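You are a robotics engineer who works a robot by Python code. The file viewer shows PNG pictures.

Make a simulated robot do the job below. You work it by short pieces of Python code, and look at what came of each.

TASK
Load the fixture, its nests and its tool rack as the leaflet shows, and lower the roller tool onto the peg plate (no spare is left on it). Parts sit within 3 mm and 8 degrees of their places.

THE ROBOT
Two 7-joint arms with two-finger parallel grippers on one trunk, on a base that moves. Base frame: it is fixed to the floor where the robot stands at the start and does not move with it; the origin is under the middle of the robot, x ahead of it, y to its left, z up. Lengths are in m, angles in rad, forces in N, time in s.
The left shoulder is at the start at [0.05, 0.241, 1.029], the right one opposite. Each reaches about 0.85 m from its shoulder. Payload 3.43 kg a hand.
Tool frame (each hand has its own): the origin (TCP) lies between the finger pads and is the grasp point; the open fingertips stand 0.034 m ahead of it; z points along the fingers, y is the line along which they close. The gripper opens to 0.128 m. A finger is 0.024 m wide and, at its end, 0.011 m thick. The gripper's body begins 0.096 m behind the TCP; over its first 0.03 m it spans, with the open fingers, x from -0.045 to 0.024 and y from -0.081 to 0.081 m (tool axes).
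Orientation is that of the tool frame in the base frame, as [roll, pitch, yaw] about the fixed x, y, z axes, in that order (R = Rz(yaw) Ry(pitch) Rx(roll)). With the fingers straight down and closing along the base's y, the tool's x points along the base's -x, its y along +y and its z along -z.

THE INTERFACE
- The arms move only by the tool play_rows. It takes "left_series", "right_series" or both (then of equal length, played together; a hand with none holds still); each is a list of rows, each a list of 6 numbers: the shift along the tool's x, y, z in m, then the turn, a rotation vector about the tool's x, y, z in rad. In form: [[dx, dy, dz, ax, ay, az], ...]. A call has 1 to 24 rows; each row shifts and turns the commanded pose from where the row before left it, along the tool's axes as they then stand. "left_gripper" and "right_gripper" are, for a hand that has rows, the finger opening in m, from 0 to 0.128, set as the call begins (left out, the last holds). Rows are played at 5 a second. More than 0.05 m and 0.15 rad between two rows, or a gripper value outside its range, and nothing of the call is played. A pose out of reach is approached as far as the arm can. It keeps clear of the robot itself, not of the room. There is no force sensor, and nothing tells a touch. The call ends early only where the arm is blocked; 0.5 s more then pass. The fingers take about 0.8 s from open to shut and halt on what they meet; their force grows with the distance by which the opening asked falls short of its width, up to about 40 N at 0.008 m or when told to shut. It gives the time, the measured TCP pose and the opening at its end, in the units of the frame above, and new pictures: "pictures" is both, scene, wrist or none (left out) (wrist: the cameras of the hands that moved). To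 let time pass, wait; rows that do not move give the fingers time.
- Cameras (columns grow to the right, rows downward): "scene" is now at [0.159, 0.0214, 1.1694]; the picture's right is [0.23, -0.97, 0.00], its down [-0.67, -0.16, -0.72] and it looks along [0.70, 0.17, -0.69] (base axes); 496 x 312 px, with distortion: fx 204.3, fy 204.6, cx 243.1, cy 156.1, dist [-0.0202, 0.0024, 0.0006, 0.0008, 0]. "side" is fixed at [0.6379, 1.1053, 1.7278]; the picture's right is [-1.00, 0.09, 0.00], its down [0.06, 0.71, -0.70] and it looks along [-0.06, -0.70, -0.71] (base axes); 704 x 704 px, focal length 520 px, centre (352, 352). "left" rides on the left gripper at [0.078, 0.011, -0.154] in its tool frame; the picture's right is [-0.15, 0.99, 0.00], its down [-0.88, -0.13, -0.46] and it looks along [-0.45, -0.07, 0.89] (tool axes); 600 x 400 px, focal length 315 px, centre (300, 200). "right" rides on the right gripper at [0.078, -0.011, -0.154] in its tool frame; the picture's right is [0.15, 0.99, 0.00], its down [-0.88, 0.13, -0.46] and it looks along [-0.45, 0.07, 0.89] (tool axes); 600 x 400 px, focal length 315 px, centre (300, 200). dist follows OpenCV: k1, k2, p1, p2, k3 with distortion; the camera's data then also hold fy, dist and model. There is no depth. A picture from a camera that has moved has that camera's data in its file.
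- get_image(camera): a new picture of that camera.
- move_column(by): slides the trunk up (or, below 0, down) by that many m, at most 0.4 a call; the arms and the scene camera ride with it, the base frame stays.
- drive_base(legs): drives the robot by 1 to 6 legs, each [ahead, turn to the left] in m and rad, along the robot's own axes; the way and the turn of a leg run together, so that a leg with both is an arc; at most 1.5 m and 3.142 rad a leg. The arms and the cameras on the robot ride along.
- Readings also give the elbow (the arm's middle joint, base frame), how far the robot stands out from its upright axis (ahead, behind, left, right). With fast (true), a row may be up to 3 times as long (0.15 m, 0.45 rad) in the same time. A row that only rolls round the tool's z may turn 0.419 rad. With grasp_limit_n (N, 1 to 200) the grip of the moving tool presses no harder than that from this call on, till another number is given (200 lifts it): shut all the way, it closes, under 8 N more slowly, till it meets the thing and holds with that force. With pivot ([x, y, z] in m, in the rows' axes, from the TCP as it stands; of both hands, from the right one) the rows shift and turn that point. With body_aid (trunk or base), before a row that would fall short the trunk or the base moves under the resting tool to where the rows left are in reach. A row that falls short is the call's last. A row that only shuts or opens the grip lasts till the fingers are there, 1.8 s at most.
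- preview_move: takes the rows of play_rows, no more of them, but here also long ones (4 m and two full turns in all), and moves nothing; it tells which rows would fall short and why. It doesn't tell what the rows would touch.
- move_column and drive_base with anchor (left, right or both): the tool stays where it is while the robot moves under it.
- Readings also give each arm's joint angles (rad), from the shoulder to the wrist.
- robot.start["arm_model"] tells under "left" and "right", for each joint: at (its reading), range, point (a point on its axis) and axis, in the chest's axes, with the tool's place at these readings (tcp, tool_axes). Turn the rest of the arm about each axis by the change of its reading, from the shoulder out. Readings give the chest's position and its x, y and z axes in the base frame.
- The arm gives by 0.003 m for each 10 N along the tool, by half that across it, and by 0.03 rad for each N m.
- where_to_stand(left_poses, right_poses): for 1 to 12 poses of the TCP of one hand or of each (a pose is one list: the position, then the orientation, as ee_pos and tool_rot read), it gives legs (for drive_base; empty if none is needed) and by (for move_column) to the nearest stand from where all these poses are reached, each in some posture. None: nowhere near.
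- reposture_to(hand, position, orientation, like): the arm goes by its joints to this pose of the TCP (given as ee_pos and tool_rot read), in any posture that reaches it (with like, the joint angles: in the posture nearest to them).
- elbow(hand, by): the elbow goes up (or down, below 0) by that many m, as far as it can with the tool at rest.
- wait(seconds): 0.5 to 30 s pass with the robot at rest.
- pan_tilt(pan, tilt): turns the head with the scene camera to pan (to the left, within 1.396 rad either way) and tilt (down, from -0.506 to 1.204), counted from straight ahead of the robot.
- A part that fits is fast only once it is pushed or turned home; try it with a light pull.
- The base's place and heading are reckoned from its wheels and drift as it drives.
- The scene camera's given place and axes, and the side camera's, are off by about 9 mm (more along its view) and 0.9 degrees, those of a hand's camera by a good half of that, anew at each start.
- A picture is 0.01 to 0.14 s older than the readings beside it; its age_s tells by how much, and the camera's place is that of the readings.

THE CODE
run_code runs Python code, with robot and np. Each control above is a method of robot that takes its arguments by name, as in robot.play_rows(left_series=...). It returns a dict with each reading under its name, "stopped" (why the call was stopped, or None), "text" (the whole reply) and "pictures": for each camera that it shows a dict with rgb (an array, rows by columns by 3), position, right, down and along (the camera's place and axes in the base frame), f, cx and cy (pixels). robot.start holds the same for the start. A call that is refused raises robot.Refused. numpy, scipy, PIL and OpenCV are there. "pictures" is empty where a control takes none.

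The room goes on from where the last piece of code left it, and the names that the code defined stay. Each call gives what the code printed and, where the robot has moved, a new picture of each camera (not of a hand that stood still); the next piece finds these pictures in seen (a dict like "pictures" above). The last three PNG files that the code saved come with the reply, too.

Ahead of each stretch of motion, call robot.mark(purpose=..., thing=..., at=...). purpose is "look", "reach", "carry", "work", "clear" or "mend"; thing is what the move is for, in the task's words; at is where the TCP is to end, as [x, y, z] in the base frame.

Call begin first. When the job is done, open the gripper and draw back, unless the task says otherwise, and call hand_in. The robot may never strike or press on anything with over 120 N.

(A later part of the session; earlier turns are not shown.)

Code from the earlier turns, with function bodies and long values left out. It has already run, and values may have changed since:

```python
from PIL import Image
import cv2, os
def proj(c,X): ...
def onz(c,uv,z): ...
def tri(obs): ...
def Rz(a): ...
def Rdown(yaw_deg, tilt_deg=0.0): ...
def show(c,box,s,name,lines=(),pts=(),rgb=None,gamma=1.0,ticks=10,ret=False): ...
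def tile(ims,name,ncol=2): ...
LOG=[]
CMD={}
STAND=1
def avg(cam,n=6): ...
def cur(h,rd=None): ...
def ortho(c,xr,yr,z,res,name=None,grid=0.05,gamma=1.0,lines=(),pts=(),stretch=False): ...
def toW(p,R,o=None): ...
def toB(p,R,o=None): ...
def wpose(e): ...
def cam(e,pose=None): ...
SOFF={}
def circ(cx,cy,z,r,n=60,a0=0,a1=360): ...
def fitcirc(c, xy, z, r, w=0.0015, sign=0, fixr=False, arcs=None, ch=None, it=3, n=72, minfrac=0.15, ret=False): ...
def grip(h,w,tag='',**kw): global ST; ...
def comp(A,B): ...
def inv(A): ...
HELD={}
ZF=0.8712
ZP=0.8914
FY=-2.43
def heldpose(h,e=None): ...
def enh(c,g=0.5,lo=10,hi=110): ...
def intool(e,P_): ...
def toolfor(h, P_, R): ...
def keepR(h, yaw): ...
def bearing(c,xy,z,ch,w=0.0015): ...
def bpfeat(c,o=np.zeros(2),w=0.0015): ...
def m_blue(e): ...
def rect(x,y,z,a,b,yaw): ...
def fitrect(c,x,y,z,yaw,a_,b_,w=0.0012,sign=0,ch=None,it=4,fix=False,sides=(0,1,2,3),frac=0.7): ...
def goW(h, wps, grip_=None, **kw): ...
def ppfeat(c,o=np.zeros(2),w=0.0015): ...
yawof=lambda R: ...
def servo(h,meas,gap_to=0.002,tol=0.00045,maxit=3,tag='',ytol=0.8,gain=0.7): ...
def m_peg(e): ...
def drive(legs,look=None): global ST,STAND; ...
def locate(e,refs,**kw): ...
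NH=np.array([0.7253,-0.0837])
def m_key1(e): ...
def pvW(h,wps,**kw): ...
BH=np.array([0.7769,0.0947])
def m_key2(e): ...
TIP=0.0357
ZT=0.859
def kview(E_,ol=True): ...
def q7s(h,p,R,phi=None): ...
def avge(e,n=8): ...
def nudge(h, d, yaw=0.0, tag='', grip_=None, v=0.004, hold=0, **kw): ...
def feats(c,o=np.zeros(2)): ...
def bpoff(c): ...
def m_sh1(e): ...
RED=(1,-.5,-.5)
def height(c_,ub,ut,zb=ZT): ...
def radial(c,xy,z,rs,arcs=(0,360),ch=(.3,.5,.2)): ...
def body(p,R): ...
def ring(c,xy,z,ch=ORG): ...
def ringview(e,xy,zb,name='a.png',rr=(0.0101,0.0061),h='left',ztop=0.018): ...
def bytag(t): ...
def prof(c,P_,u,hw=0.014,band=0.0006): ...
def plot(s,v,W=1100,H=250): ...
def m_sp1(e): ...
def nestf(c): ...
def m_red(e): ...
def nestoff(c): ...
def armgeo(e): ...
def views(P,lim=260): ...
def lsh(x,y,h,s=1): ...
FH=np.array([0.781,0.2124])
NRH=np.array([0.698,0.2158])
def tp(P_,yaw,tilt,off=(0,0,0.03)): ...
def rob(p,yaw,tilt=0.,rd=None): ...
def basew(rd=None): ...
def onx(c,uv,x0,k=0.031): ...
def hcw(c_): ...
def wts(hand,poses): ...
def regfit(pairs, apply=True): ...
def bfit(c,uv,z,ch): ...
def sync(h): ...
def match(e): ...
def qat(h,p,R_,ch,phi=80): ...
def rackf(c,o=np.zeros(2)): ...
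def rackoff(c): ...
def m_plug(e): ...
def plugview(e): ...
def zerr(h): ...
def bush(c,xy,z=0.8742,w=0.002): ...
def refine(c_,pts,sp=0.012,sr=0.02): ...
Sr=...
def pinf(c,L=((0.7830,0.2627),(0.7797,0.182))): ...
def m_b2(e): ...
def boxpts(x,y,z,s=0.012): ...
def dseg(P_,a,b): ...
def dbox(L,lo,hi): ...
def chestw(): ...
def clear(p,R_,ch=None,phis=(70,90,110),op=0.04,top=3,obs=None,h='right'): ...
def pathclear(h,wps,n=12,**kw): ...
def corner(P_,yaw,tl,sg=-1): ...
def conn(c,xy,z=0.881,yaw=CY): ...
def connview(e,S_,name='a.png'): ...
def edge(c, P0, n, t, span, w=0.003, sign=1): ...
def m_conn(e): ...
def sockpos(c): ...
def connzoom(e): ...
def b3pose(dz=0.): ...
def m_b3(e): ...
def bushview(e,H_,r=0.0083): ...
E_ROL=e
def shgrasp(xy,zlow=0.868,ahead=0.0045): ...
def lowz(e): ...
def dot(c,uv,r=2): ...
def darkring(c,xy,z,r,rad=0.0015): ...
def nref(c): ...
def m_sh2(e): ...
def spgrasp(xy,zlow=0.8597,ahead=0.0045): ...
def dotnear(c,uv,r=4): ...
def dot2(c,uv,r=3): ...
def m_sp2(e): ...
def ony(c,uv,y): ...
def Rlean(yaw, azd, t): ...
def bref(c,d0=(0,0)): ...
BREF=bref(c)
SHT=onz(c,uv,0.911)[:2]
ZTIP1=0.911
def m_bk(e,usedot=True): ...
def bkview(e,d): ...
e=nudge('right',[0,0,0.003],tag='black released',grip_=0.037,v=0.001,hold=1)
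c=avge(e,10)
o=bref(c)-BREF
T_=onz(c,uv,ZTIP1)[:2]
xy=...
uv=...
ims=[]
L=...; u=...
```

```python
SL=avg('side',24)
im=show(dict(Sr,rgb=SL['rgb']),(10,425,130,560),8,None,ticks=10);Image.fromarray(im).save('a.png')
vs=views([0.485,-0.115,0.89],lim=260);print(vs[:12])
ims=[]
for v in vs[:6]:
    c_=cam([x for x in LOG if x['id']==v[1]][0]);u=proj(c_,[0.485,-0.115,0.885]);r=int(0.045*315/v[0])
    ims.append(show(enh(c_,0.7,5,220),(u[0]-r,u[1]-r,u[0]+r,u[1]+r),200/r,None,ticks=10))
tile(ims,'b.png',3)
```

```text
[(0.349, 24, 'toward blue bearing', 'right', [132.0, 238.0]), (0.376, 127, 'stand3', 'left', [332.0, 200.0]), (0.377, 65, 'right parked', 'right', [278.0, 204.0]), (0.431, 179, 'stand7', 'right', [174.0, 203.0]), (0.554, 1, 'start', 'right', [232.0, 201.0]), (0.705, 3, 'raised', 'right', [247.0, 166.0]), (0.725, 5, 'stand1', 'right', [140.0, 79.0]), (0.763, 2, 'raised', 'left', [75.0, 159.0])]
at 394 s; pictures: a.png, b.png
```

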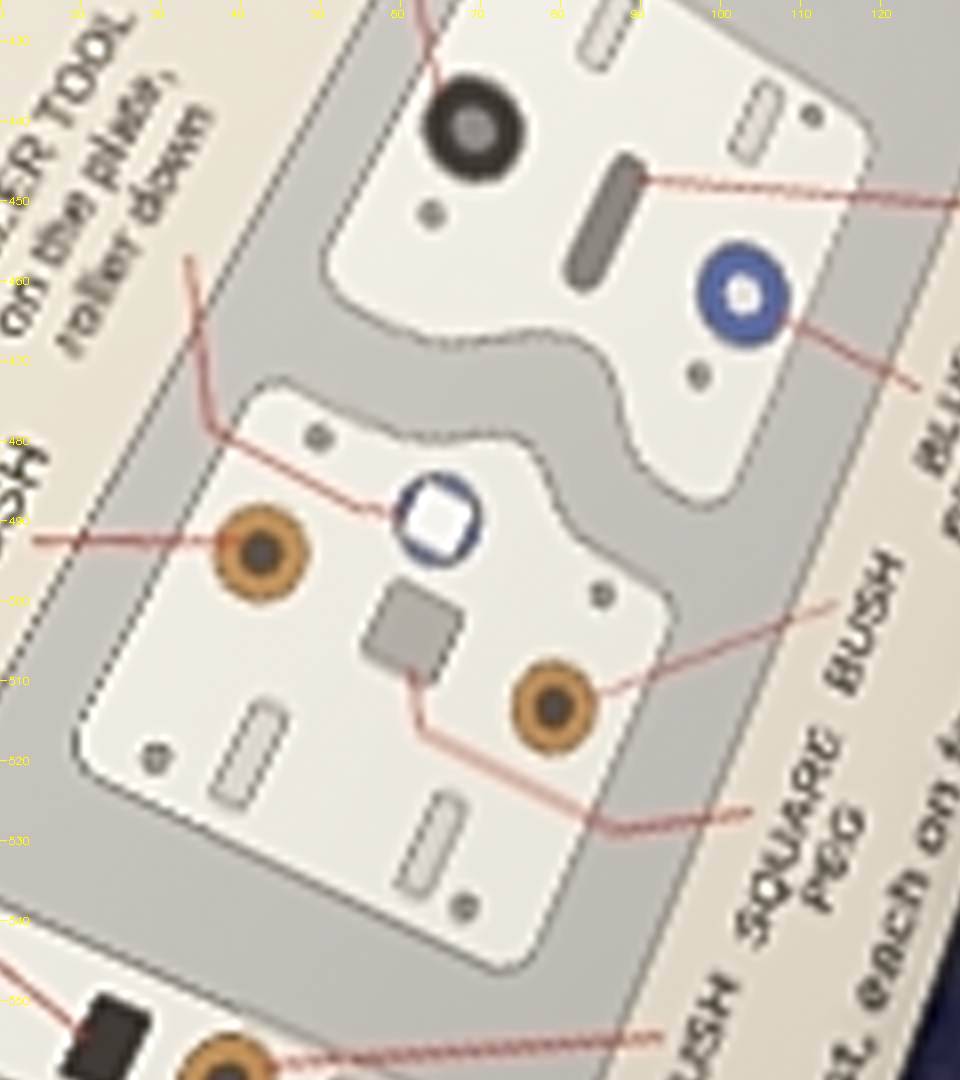

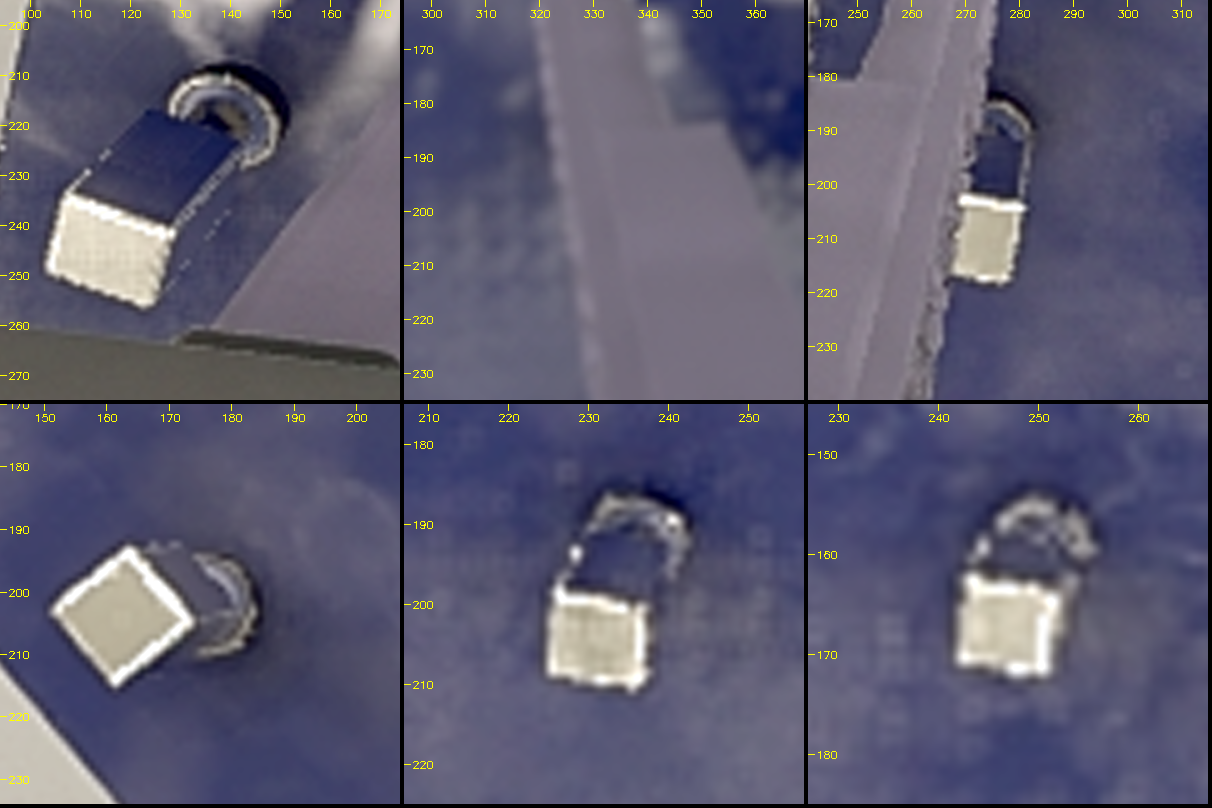

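```python
c_=cam(bytag('black over shaft'));B0=bref(c_);sh=(np.array([FH[:2],NRH[:2]])-B0).mean(0);print('shift',sh*1000)
holes={}
for nm,xy in dict(fr=(0.7805,0.182),nr=(0.698,0.185),fl=(0.784,0.266),nl=(0.701,0.269)).items():
    f=fitcirc(c_,np.array(xy)-sh,ZP,0.0035,w=0.002,sign=1);f=fitcirc(c_,f[:2],ZP,0.0035,w=0.001,sign=1);holes[nm]=f[:2]+sh;print(nm,holes[nm],f[2:])
g=np.asarray(SL['rgb'],float)
def cen(uv,r,wf):
    uv=np.array(uv,float)
    for k in range(4):
        yy,xx=np.mgrid[int(uv[1])-r-2:int(uv[1])+r+3,int(uv[0])-r-2:int(uv[0])+r+3];m=np.clip(r+0.5-np.hypot(xx+.5-uv[0],yy+.5-uv[1]),0,1)
        w=wf(g[yy,xx])*m;uv=np.array([(w*(xx+.5)).sum(),(w*(yy+.5)).sum()])/w.sum()
    return uv
dark=lambda P_:np.clip((215-P_.min(-1))/60,0,1)
pts=[(cen((42.6,494.1),7,dark),FH[:2]),(cen((79.1,513.4),7,dark),NRH[:2]),(cen((49.9,479.6),3,dark),holes['fr']),(cen((85.4,499.4),3,dark),holes['nr']),(cen((29.5,519.75),3,dark),holes['fl']),(cen((68,538.4),3,dark),holes['nl']),(cen((102.9,461.9),7,dark),(0.6915,0.0979)),(cen((69.25,441.1),8,dark),BH[:2])]
Hl,_=cv2.findHomography(np.array([p[0] for p in pts]),np.array([p[1] for p in pts],float))
ap=lambda uv:cv2.perspectiveTransform(np.array(uv,float).reshape(-1,1,2),Hl).reshape(-1,2)
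print(((ap([p[0] for p in pts])-[p[1] for p in pts])*1000).round(2))
print('roller',ap([(64.75,490.0)]),'peg',ap([(61.5,504.1)]))
res=0.00015;xs=0.80-(np.arange(820)+.5)*res;ys=0.285-(np.arange(900)+.5)*res
XY=np.stack(np.meshgrid(xs,ys,indexing='ij'),-1);UV=cv2.perspectiveTransform(XY.reshape(-1,1,2),np.linalg.inv(Hl)).reshape(XY.shape)-0.5
im=cv2.remap(SL['rgb'],UV[...,0].astype(np.float32),UV[...,1].astype(np.float32),cv2.INTER_CUBIC)
for x in np.arange(0.68,0.80,0.01):
    cv2.putText(im,'%.0f'%(x*1000),(2,int((0.80-x)/res)+4),0,0.4,(255,0,0))
    for y in np.arange(0.16,0.285,0.01): cv2.drawMarker(im,(int((0.285-y)/res),int((0.80-x)/res)),(255,0,255),cv2.MARKER_CROSS,4,1)
for y in np.arange(0.16,0.285,0.01): cv2.putText(im,'%.0f'%(y*1000),(int((0.285-y)/res)-12,12),0,0.4,(255,0,0))
Image.fromarray(im).save('a.png')
ortho(c_,(0.677,0.80),(0.15,0.285),ZP,0.00015,'b.png',grid=0.01,gamma=1.5)
ca=cam(bytag('toward blue bearing'));cb=cam(E_ROL)
print(tri([(ca,(116,244.7)),(cb,(162.3,204.0))]));print(tri([(ca,(116,244.7)),(cb,(162.3,204.0)),(cam(bytag('right parked')),(273.5,210.3))]))
```

```text
shift [ 0.1095 -1.1657]
fr [0.78   0.1822] [0.0039 0.0001]
nr [0.697  0.1856] [0.0039 0.0001]
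fl [0.7834 0.2634] [0.0039 0.0001]
nl [0.7002 0.2668] [0.0036 0.0001]
[[ 0.15 -0.  ]
 [-0.11 -0.07]
 [-0.07 -0.07]
 [ 0.1  -0.08]
 [-0.18  0.04]
 [ 0.13  0.09]
 [-0.12  0.07]
 [ 0.09  0.03]]
roller [[0.7446 0.1871]] peg [[0.7393 0.214 ]]
(array([ 0.4794, -0.111 ,  0.9101]), [array([-0.2, -0. ]), array([ 0.1, -0.1])])
(array([ 0.4802, -0.1111,  0.9111]), [array([0.1, 1. ]), array([ 0.4, -0.4]), array([-0.8, -0.7])])
at 394 s; pictures: a.png, b.png
```

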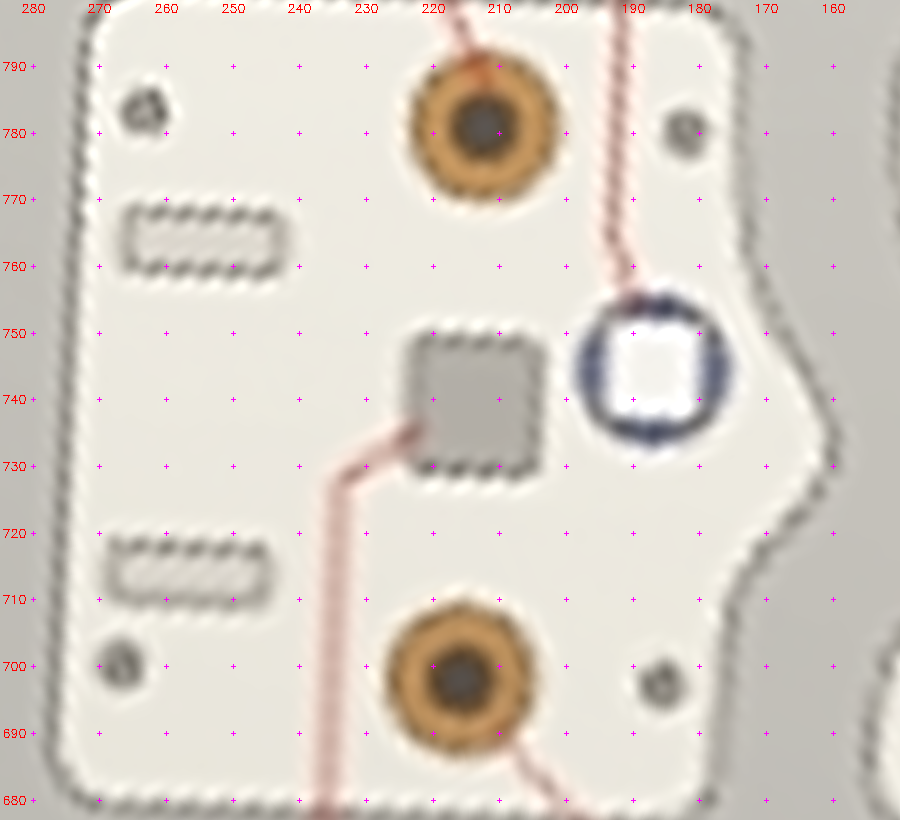

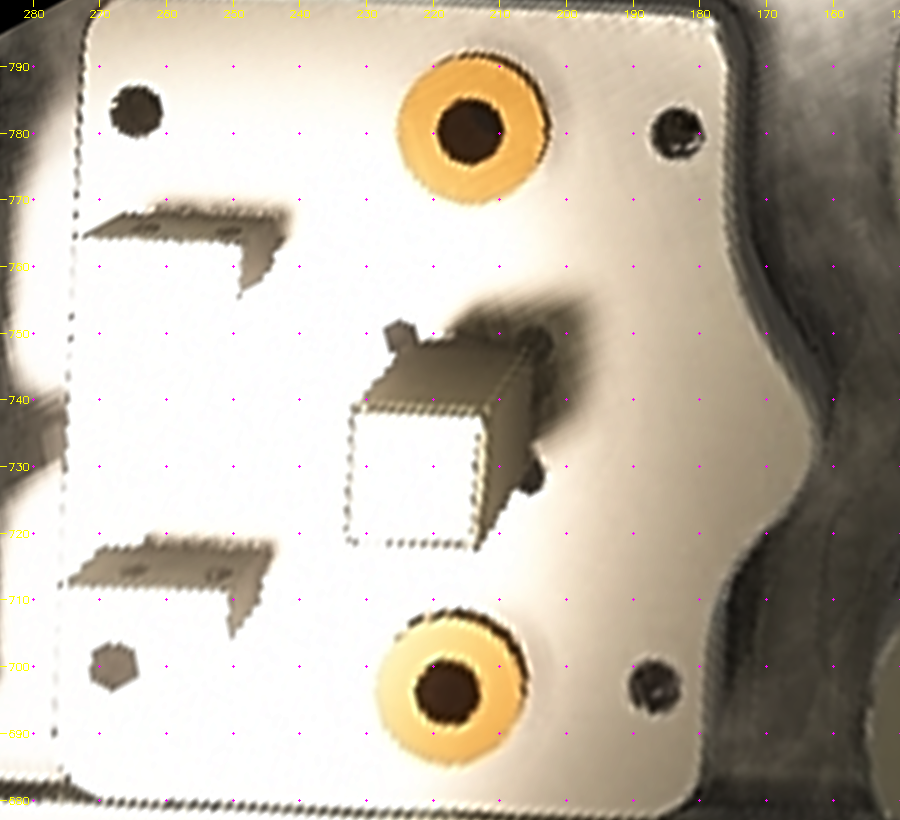

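```python
RP=np.array([0.7446,0.1869]);RO=np.array([0.480,-0.111]);ZRO=0.911
cs=[onz(cb,uv,ZRO) for uv in [(163.7,192.7),(173.8,204.7),(161.5,215.2),(151.2,203.0)]];print(np.round(cs,4),[round(float(np.linalg.norm(cs[i]-cs[i-1])),4) for i in range(4)],[round(float(np.degrees(np.arctan2(*(cs[i]-cs[i-1])[1::-1]))%90),1) for i in range(4)])
YR,TR=90,18
def rgrasp(xy,yaw): return tp(np.r_[xy,ZRO-0.0105],yaw,TR,off=(0,0,0.028))
pg,Rg=rgrasp(RO,YR);pv=pg-Rg[:,2]*0.045+[0,0,0.01];print(pg,pv,min((pg+Rg@[s*0.012,0,TIP])[2] for s in (1,-1)))
p0,R0=toW(*CMD['right'],SOFF[STAND])
wps=[(p0+[0,0,0.05],R0,0.02),(np.array([0.62,0.0,1.03]),Rdown(58,8),0.08),(pv+[0.005,0.01,0.025],Rg,0.02),(pv,Rg)]
pathclear('right',wps+[(pg,Rg)],n=14,op=0.036,phis=(80,90,110));t=pvW('right',wps+[(pg,Rg)]);print(t)
```

```text
[[ 0.4898 -0.1022  0.911 ]
 [ 0.4891 -0.1208  0.911 ]
 [ 0.4697 -0.1206  0.911 ]
 [ 0.4705 -0.1017  0.911 ]] [0.0194, 0.0186, 0.0194, 0.0189] [88.6, 87.8, 89.6, 87.7]
[ 0.48   -0.1023  0.9271] [ 0.48   -0.0884  0.9799] 0.889468660892028
   [0.777 0.098 0.948] d=0.558 ghead/elbow 137 scale/fing 140 lever/elbow 162
   [0.776 0.097 0.974] d=0.556 ghead/elbow 143 scale/fing 148 lever/elbow 166
   [0.75  0.081 0.992] d=0.533 ghead/elbow 129 lever/elbow 150 column/elbow 154
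   [0.721 0.063 1.001] d=0.506 ghead/elbow 114 lever/elbow 133 column/elbow 138
   [0.691 0.044 1.009] d=0.479 ghead/elbow 103 lever/elbow 120 column/elbow 126
   [0.662 0.026 1.017] d=0.453 ghead/elbow 95 lever/elbow 112 column/elbow 118
   [0.632 0.008 1.021] d=0.428 ghead/elbow 90 lever/elbow 106 column/elbow 113
   [ 0.603 -0.01   1.022] d=0.404 ghead/elbow 86 lever/elbow 103 column/elbow 111
   [ 0.573 -0.027  1.021] d=0.380 ghead/elbow 84 lever/elbow 102 column/elbow 112
   [ 0.544 -0.044  1.016] d=0.357 ghead/elbow 85 lever/elbow 105 column/elbow 117
   [ 0.515 -0.061  1.01 ] d=0.336 ghead/elbow 89 lever/elbow 112 column/elbow 126
   [ 0.486 -0.079  1.001] d=0.315 ghead/elbow 95 lever/elbow 121 garm/elbow 134
   [ 0.48  -0.092  0.965] d=0.303 ghead/elbow 74 lever/elbow 103 garm/elbow 114
   [ 0.48  -0.102  0.927] d=0.300 ghead/elbow 54 lever/elbow 84 garm/elbow 96
every row is in reach
at 394 s; pictures: scene, side
```

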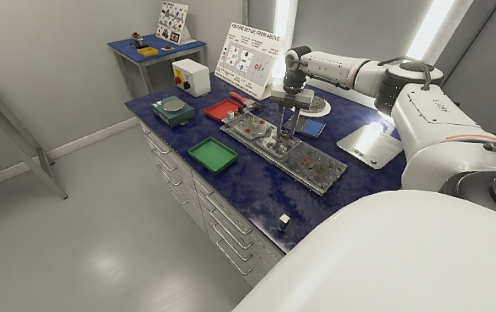

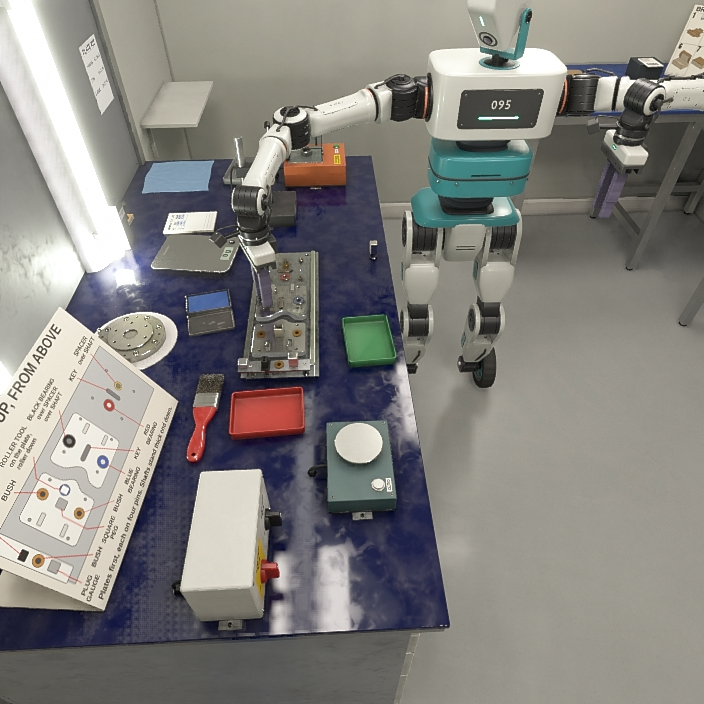

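```python
YR=88.5;pg,Rg=rgrasp(RO,YR);pv=pg-Rg[:,2]*0.045+[0,0,0.005]
wps=[(p0+[0,0,0.05],R0,0.02),(np.array([0.62,0.0,1.03]),Rdown(58,8),0.08),(pv+[0.005,0.01,0.025],Rg,0.02),(pv,Rg)]
robot.mark(purpose='reach',thing='roller tool',at=list(map(float,toB(pg,Rg)[0])))
e=goW('right',wps,None,tag='over roller',v=0.034,hold=1);print(armgeo(e))
c=avge(e,8);u=proj(c,np.r_[RO,0.89])
def sq(xy,z,s,yaw): return np.array([np.r_[np.array(xy)+Rz(np.radians(yaw))[:2,:2]@[a*s/2,b*s/2],z] for a,b in [(1,1),(1,-1),(-1,-1),(-1,1),(1,1)]])
L=[(proj(c,sq(RO,ZRO,0.0195,-1.5)),(0,255,0)),(proj(c,circ(*RO,ZT,0.011)),(255,0,0))]
tile([show(enh(c,0.7,5,230),(u[0]-35,u[1]-40,u[0]+35,u[1]+40),8,None,ticks=5,lines=L_) for L_ in (L,[])],'a.png')
```

```text
right t=397.6 pos [ 0.4839 -0.0995  0.9727] err mm [ 0.7 -2.5 -1.9] mrad [ 3.6 -4.1  7.1] open 0.0371 q [ 1.49  1.32 -1.57  2.23 -1.4   1.72  0.9 ] el [ 0.7  -0.24  1.21] stop None
right d=0.303 az= -14 dz=-0.024 tilt=18  left -0.264 up 0.005 ang 91
at 398 s; pictures: scene, right, side, a.png
```

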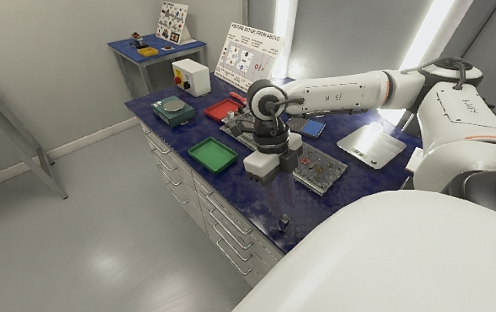

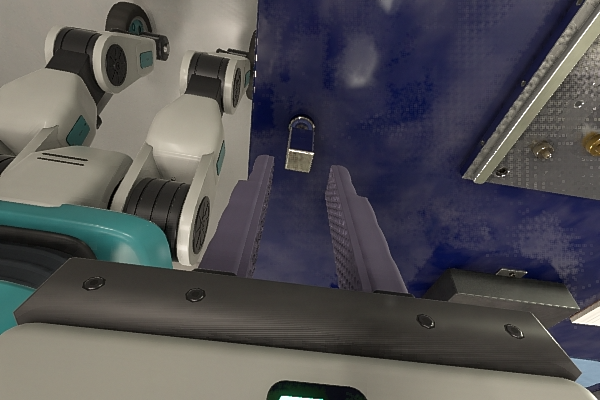

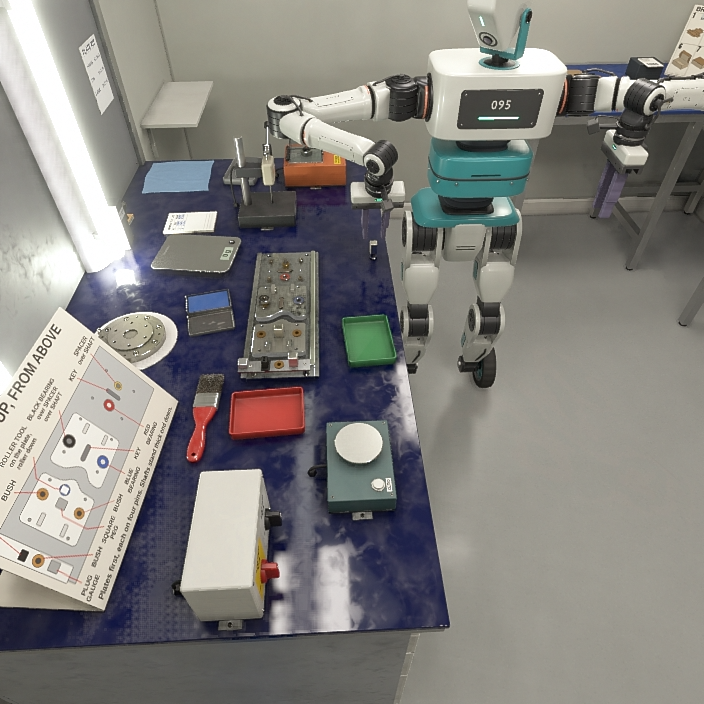

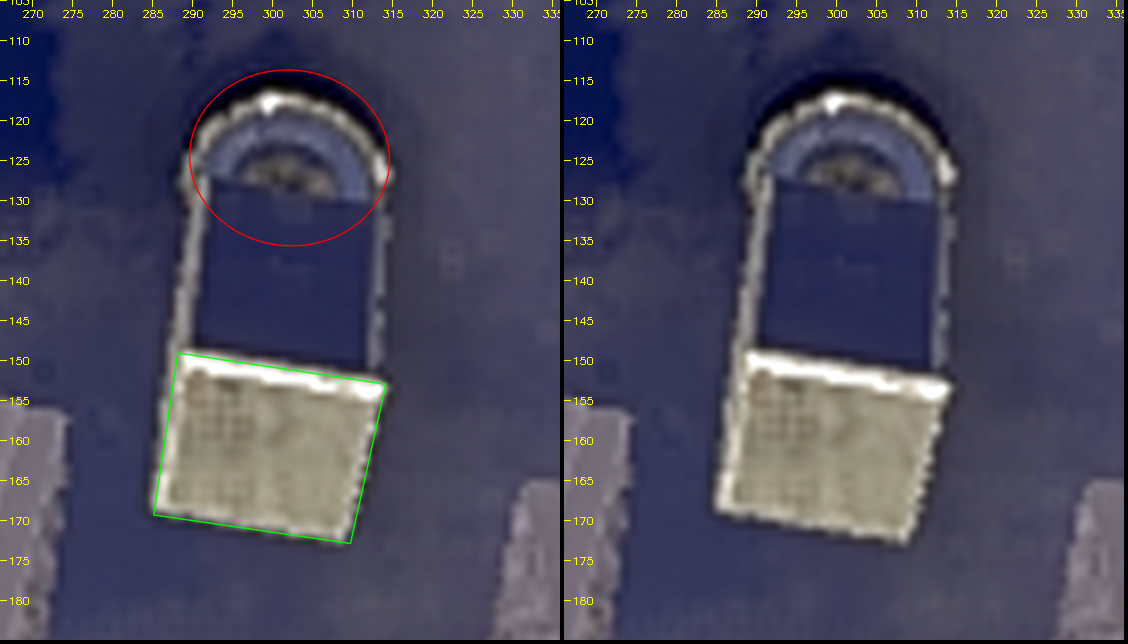

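```python
err=wpose(e)[0]-toW(*CMD['right'],SOFF[STAND])[0];print(err)
e=goW('right',[(pg-err*[0.6,0.6,0.5],Rg)],0.031,tag='at roller',v=0.018,hold=1)
c=avge(e,8);u=proj(c,np.r_[RO,0.89])
def topfit(c,xy,z,yaw):
    M=Rz(np.radians(yaw))[:2,:2];o=[]
    for n in ([1,0],[-1,0],[0,1],[0,-1]):
        n=M@n;t=np.array([-n[1],n[0]]);o.append(edge(c,np.r_[xy+n*0.0097,z],n,t,0.006,w=0.0025,sign=-1))
    return xy+M@[(o[0]-o[1])/2,(o[2]-o[3])/2],0.0194+o[0]+o[1],0.0194+o[2]+o[3]
tf=topfit(c,RO,ZRO,-1.5);print(tf,intool(e,np.r_[tf[0],ZRO-0.0105]),lowz(e))
L=[(proj(c,sq(tf[0],ZRO,0.0195,-1.5)),(0,255,0)),(proj(c,circ(*tf[0],ZT,0.011)),(255,0,0))]
tile([show(enh(c,0.7,5,230),(u[0]-35,u[1]-40,u[0]+35,u[1]+45),7.5,None,ticks=5,lines=L_) for L_ in (L,[])],'a.png')
```

```text
[ 0.0005 -0.0028 -0.0022]
right t=399.3 pos [ 0.4839 -0.1113  0.9276] err mm [ 1.4 -2.  -0.8] mrad [5.4 2.3 4.5] open 0.031 q [ 1.38  1.34 -1.62  2.25 -1.52  1.61  0.88] el [ 0.7  -0.25  1.2 ] stop None
(array([ 0.4803, -0.1114]), np.float64(0.018918923395345174), np.float64(0.019721034195787284)) [ 0.0003 -0.0006  0.028 ] 0.8896300210418358
at 399 s; pictures: scene, right, side, a.png
```

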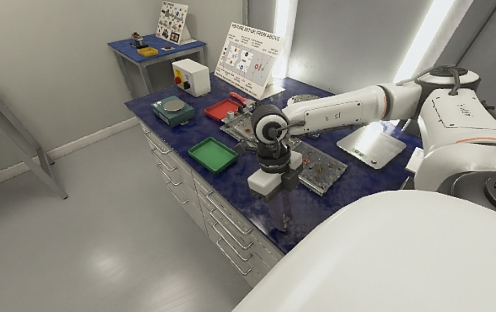

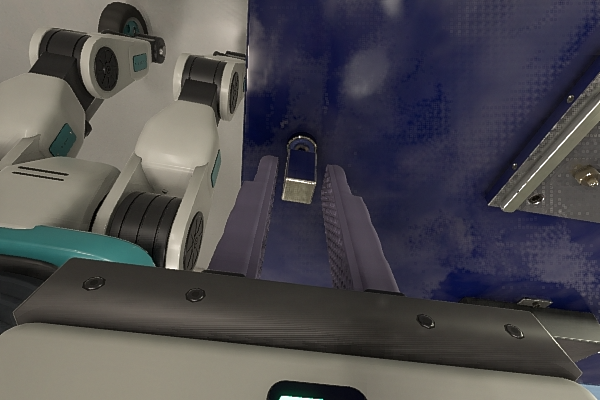

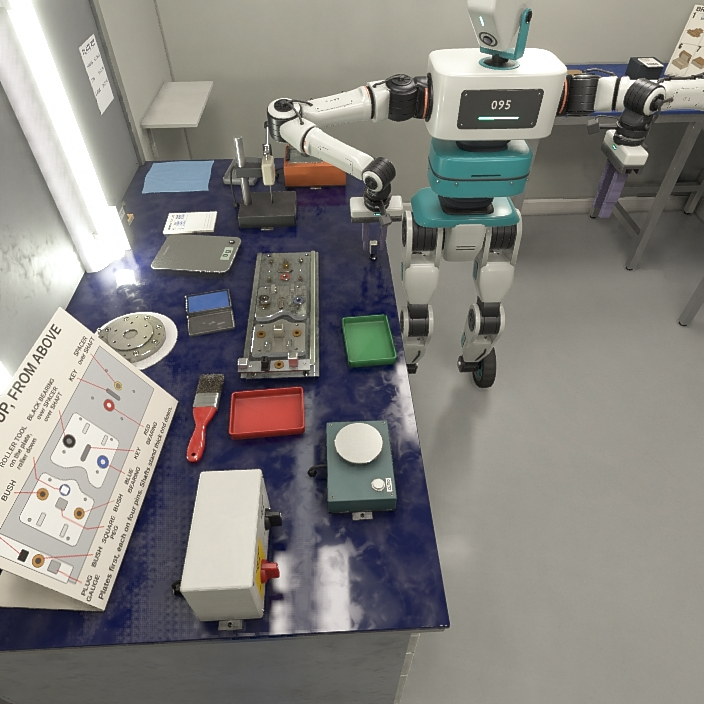

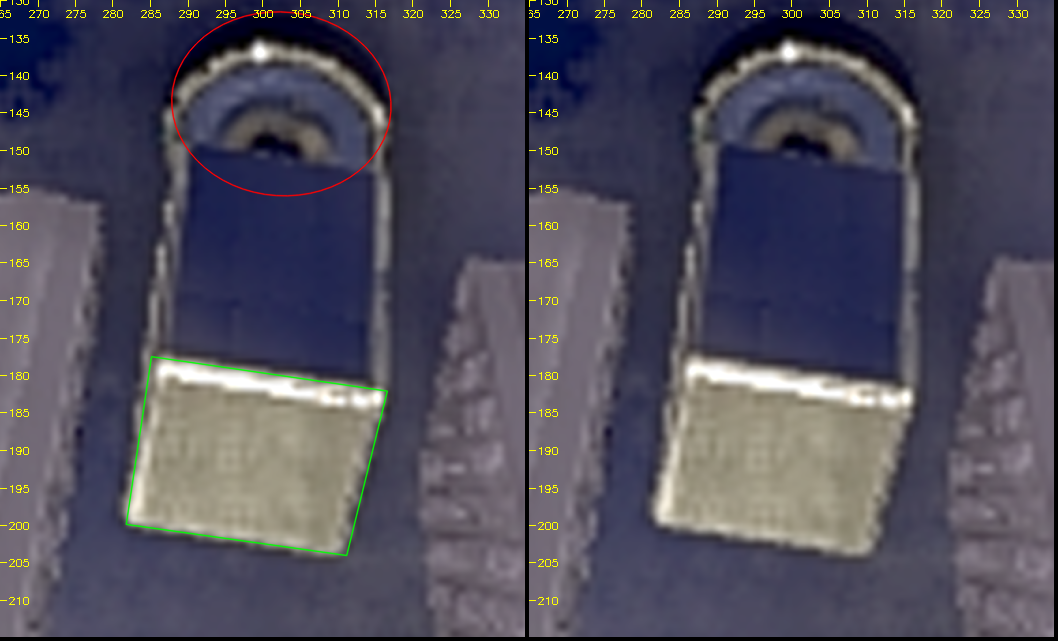

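```python
e=grip('right',0.0,'roller gripped');c=avge(e,8)
A=wpose(e);fb=fitcirc(c,tf[0],ZT+0.007,0.0108,w=0.001,sign=-1,arcs=[(20,160)],fixr=True);tf2=topfit(c,tf[0],ZRO,-1.5);print(fb,tf2,intool(e,np.r_[tf2[0],ZRO-0.0105]))
ctr=np.r_[tf2[0],ZRO-0.0105];it=intool(e,ctr);ctr=ctr-A[1][:,1]*it[1]
yw=np.degrees(np.arctan2(A[1][1,1],A[1][0,1]));print('block yaw',yw)
HELD['right']=comp(inv(A),(np.r_[ctr[:2],ZT],Rz(np.radians(yw))));print(HELD['right'][0])
Rn=keepR('right',0);Rn=Rz(np.radians(FY+90))@HELD['right'][1].T;print(np.degrees(np.arctan2(Rn[1,0],Rn[0,0])),Rn[:,2])
pn,_=toolfor('right',np.r_[RP+[0,-0.002],ZP+0.032],Rn)
p0,R0=toW(*CMD['right'],SOFF[STAND])
wps=[(p0+[0,0,0.05],R0,0.03),(np.array([0.60,0.04,1.03]),Rz(np.radians(45))@R0,0.08),(pn+[-0.01,-0.01,0.03],Rn,0.02),(pn,Rn)]
pf,_=toolfor('right',np.r_[RP,ZP],Rn)
pathclear('right',wps+[(pf,Rn)],n=10,op=0.02,phis=(80,90,110));t=pvW('right',wps+[(pf,Rn)]);print(t)
u=proj(c,np.r_[RO,0.89]);L=[(proj(c,sq(ctr[:2],ZRO,0.0195,yw)),(0,255,0)),(proj(c,circ(*ctr[:2],ZT+0.007,0.011)),(255,0,0))]
tile([show(enh(c,0.7,5,230),(u[0]-35,u[1]-40,u[0]+35,u[1]+45),7.5,None,ticks=5,lines=L_) for L_ in (L,[])],'a.png')
```

```text
right t=400.3 pos [ 0.4836 -0.1114  0.9276] err mm [ 0.9 -1.9 -0.8] mrad [5.4 2.2 5.6] open 0.0187 q [ 1.38  1.34 -1.62  2.25 -1.52  1.61  0.88] el [ 0.7  -0.25  1.2 ] stop None
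[ 0.4804 -0.1103  0.0108  0.0001] (array([ 0.481 , -0.1115]), np.float64(0.018575377689741646), np.float64(0.0188333696478577)) [0.0002 0.0005 0.028 ]
block yaw -1.1915126673881427
[0.0128 0.0001 0.0676]
177.6147766486884 [ 0.3032 -0.0152 -0.9528]
   [ 0.48  -0.101  0.941] d=0.299 ghead/elbow 59 lever/elbow 88 garm/elbow 100
   [ 0.481 -0.099  0.966] d=0.297 ghead/elbow 69 lever/elbow 96 garm/elbow 109
   [ 0.518 -0.057  0.994] d=0.340 ghead/elbow 99 lever/elbow 125 garm/elbow 137
   [ 0.556 -0.012  1.011] d=0.384 ghead/elbow 124 lever/elbow 150 column/elbow 162
   [0.595 0.033 1.022] d=0.425 ghead/elbow 147 lever/elbow 173 column/elbow 181
   [0.615 0.055 1.026] d=0.445 ghead/elbow 157 lever/elbow 182 column/elbow 190
   [0.655 0.099 1.026] d=0.483 ghead/elbow 175 lever/elbow 201 column/elbow 208
   [0.696 0.143 1.024] d=0.523 ghead/elbow 197 lever/elbow 223 column/elbow 229
   [0.734 0.183 0.998] d=0.562 ghead/elbow 221 lever/elbow 249 scale/fing 249
   [0.736 0.187 0.96 ] d=0.569 ghead/elbow 219 scale/fing 241 lever/elbow 248
every row is in reach
at 400 s; pictures: scene, right, side, a.png
```

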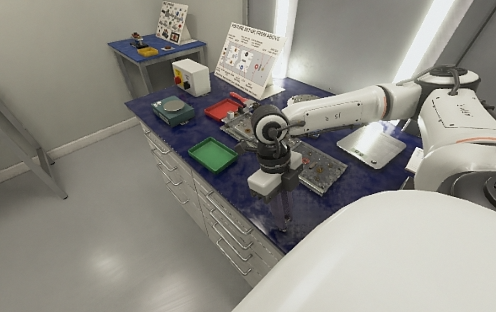

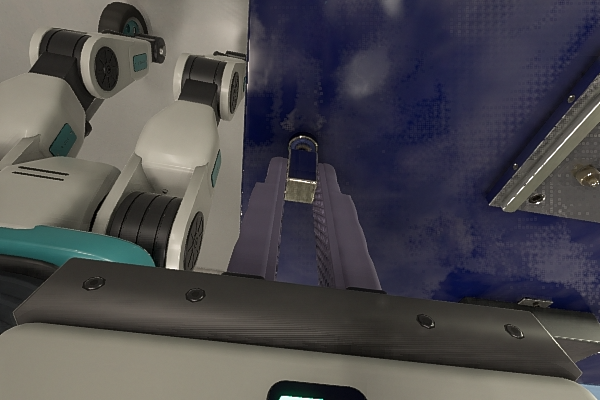

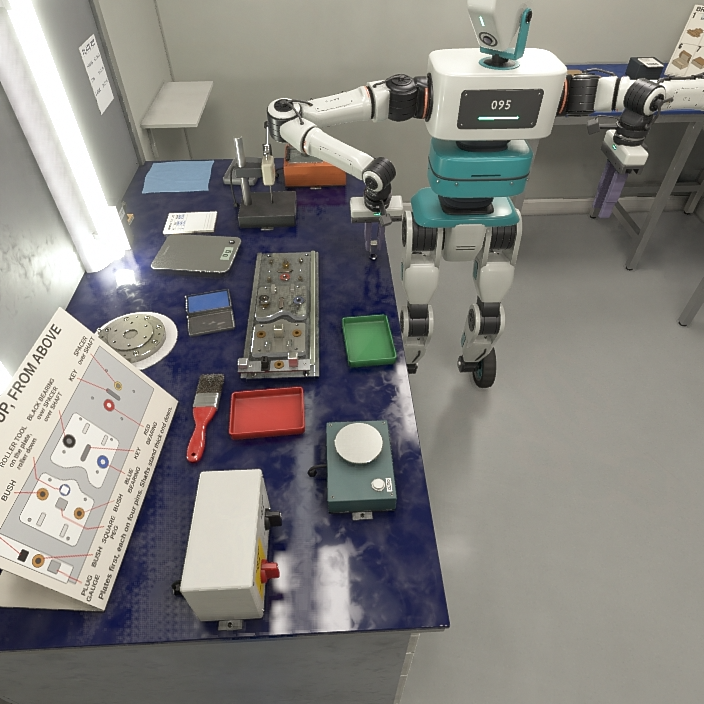

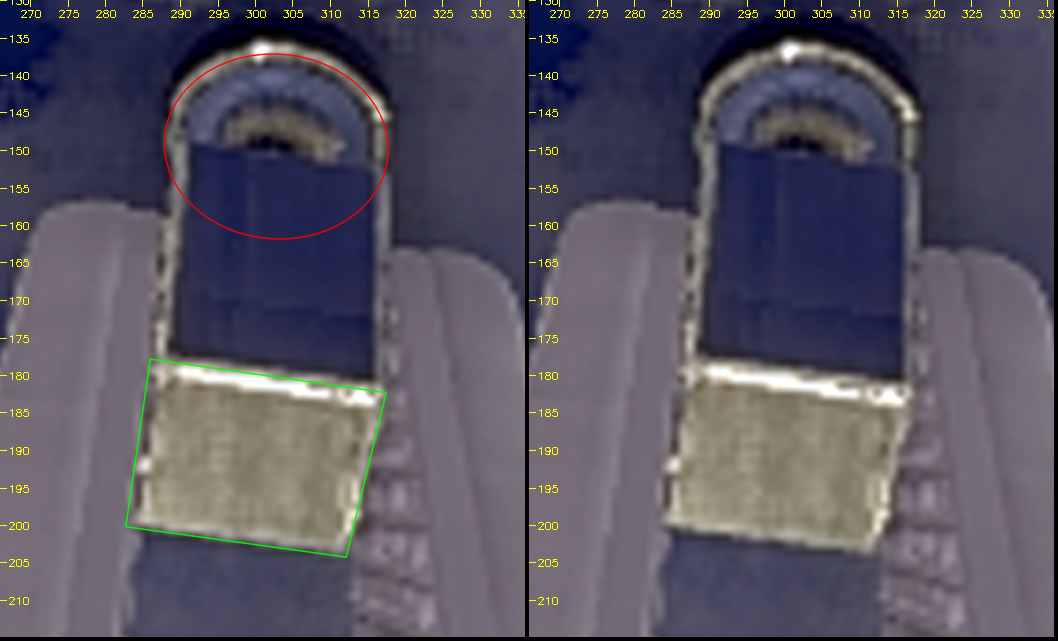

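```python
robot.mark(purpose='carry',thing='roller tool onto the peg plate',at=list(map(float,toB(pf,Rn)[0])))
e=goW('right',wps,None,tag='roller over plate',v=0.034,hold=1);print(armgeo(e))
c=avge(e,10);PP=heldpose('right')
B_=bref(c);print((B_-[FH[:2],NRH[:2]])*1000)
Image.fromarray(enh(c,0.8,5,255)['rgb'][:280]).resize((1500,700),Image.BICUBIC).save('a.png')
ortho(c,(0.66,0.82),(0.05,0.29),ZP,0.0002,'b.png',grid=0.01,lines=[(circ(*RP,ZP,0.011),(0,255,0))]+[(circ(*h_,ZP,0.0039),(0,255,255)) for h_ in holes.values()])
```

```text
right t=404.3 pos [0.7406 0.1734 0.9913] err mm [ 0.5 -2.4 -0.1] mrad [ 1.  -4.   0.4] open 0.0186 q [ 1.57  0.9  -1.59  0.92 -1.87  1.56 -1.55] el [ 0.64 -0.12  1.22] stop None
right d=0.564 az= -25 dz=-0.007 tilt=18  left -0.118 up 0.003 ang 91
held at [0.7453 0.1821 0.923 ] [-0.23 -0.04 87.64]
[[1.5831 0.7062]
 [1.008  0.6039]]
at 404 s; pictures: scene, right, side, a.png, b.png
```

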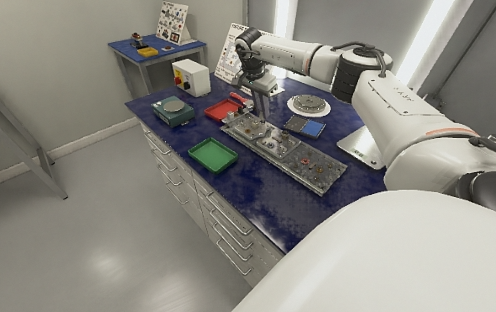

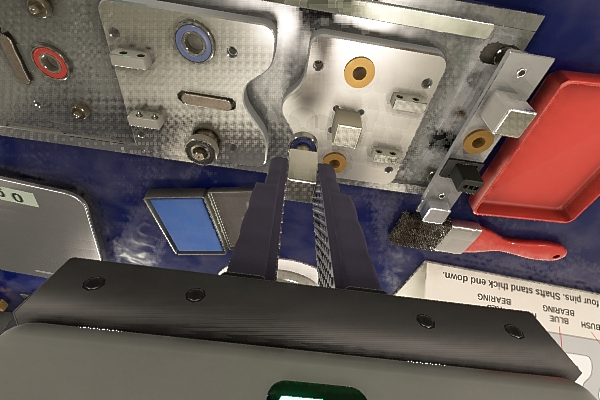

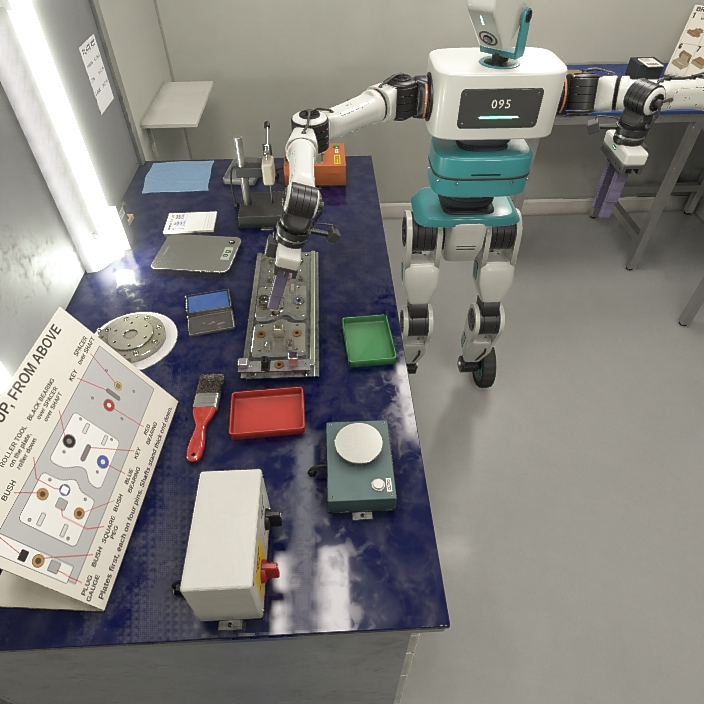

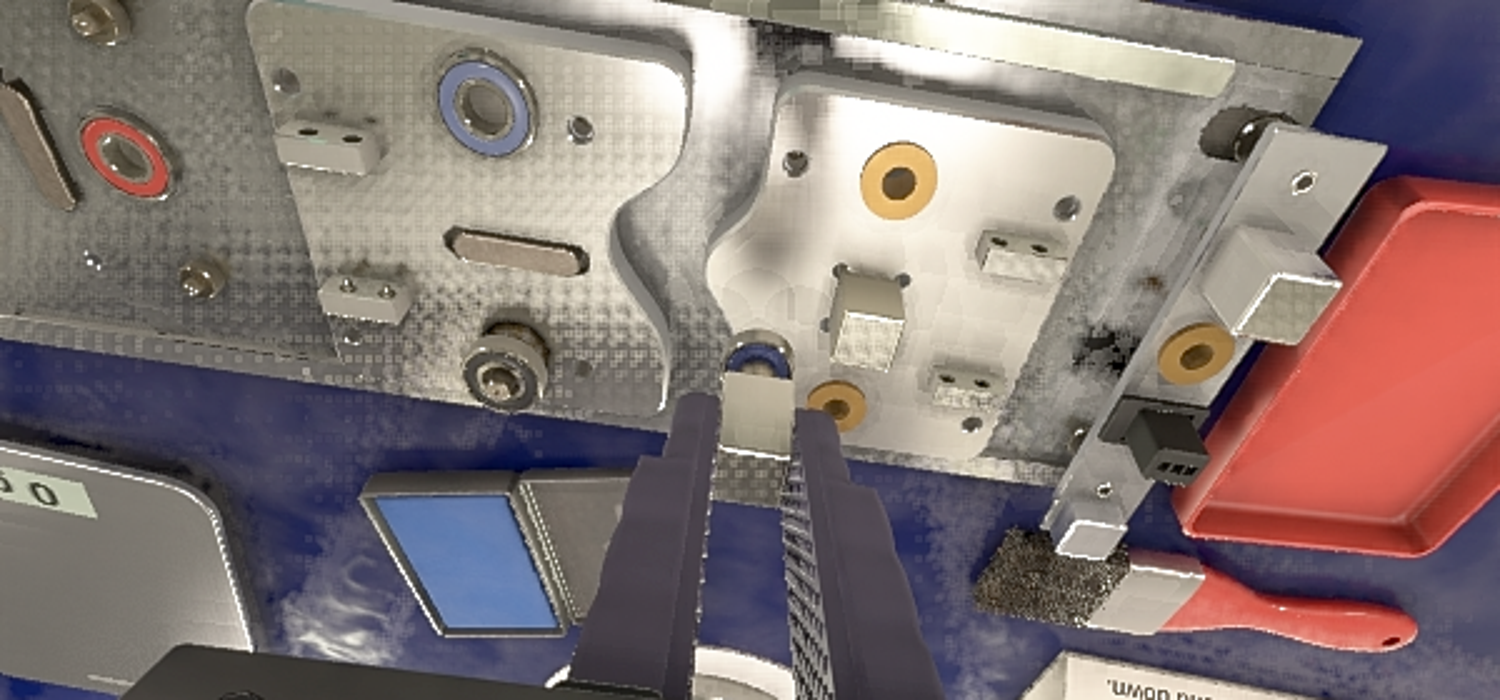

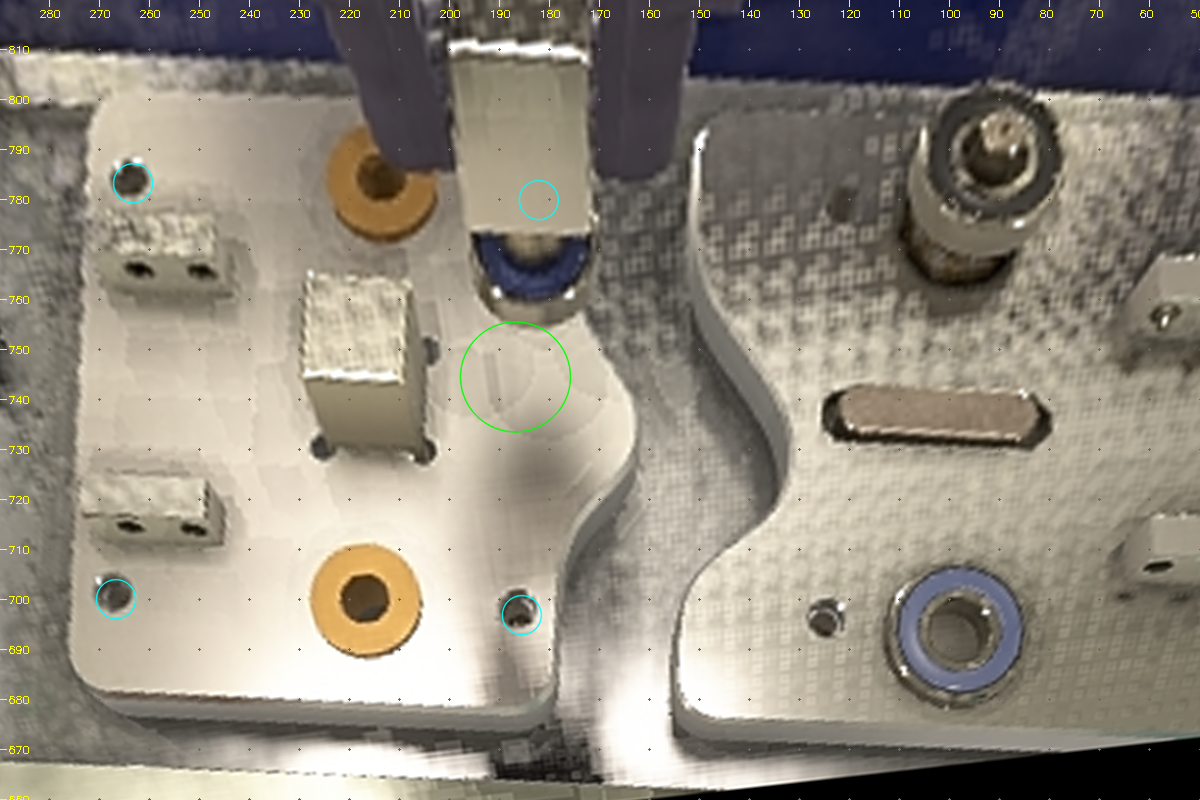

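```python
def hoff(c):
    o=[]
    for nm in ('nr','nl','fl'):
        f=fitcirc(c,holes[nm]+[0.0008,0.0005],ZP,0.0039,w=0.0012,sign=1);o.append(f[:2]-holes[nm])
    return np.array(o)
o=hoff(c);print(o*1000);o=np.median(o,0);c=avge(e,16)
xy=BH[:2]+[0.0005,0.0004]+o;u=proj(c,np.r_[xy,0.90])
L=[(proj(c,circ(*xy,z_,r_)),col) for z_,r_,col in [(ZP,0.01,(0,255,255)),(ZP+0.005,0.014,(255,255,0)),(ZP+0.013,0.014,(0,255,0)),(ZP+0.019,0.004,(255,0,0))]]
tile([show(enh(c,0.7,5,255),(u[0]-25,u[1]-25,u[0]+25,u[1]+25),11,None,ticks=5,lines=L_) for L_ in (L,[])],'a.png')
```

```text
[[1.2743 0.7503]
 [1.4011 0.6343]
 [0.8866 0.8432]]
at 404 s; pictures: a.png
```

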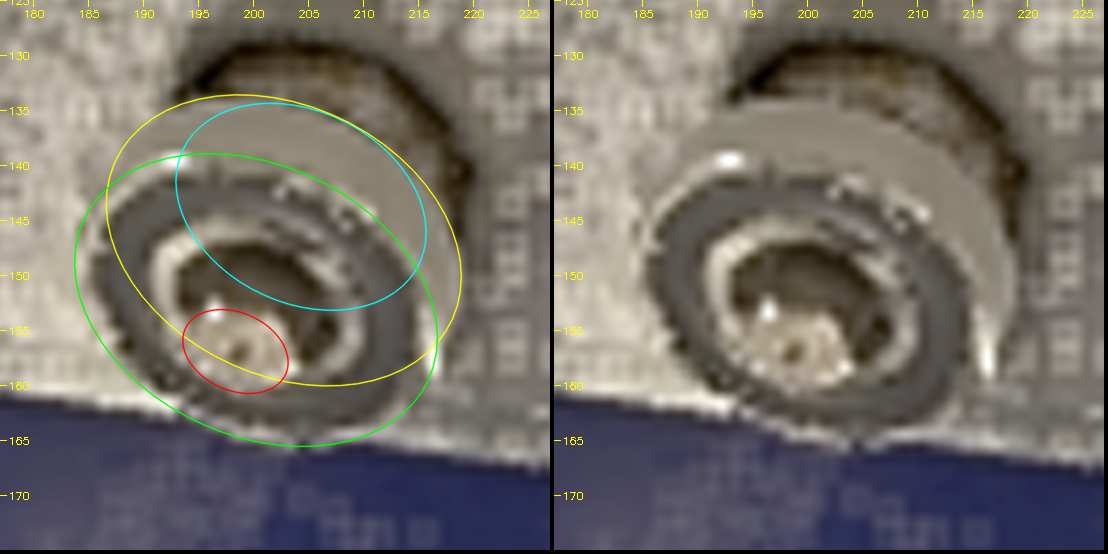

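```python
def m_ro(e):
    c=avge(e,6);PP=comp(wpose(e),HELD['right']);o=hoff(c);print('    holes',np.round(o*1000,2).tolist())
    return RP+np.median(o,0)-[0.0002,0]-PP[0][:2],PP[0][2]-ZP
d,gap=m_ro(e);print(d,gap)
pc,Rc=toW(*CMD['right'],SOFF[STAND])
e=goW('right',[(pc+[d[0]*0.8,d[1]*0.75,-0.012],Rc,0.006),(pc+[d[0]*0.85,d[1]*0.85,-(gap-0.004)],Rc)],None,tag='roller low',v=0.008,hold=1,check=False)
d,gap=m_ro(e);print(d,gap,zerr('right'));heldpose('right');c=cam(e)
ortho(c,(0.68,0.80),(0.15,0.28),ZP,0.00015,'b.png',grid=0.01,lines=[(circ(*RP,ZP,0.011),(0,255,0))]+[(circ(*h_,ZP,0.0039),(0,255,255)) for h_ in holes.values()])
```

```text
holes [[1.27, 0.75], [1.4, 0.63], [0.88, 0.84]]
[0.0004 0.0056] 0.03156454371359807
right t=405.8 pos [0.7402 0.1786 0.9623] err mm [-0.3 -2.1 -1.4] mrad [2.6 0.5 4.3] open 0.0186 q [ 1.51  0.87 -1.59  0.88 -1.87  1.5  -1.55] el [ 0.63 -0.12  1.21] stop None
    holes [[1.15, 1.06], [1.11, 0.64], [0.72, 0.61]]
[ 0.0011 -0.0002] 0.002627412055046352 -0.0017848907782970214
held at [0.7444 0.1877 0.894 ] [ 0.05 -0.14 87.83]
at 406 s; pictures: scene, right, side, b.png
```

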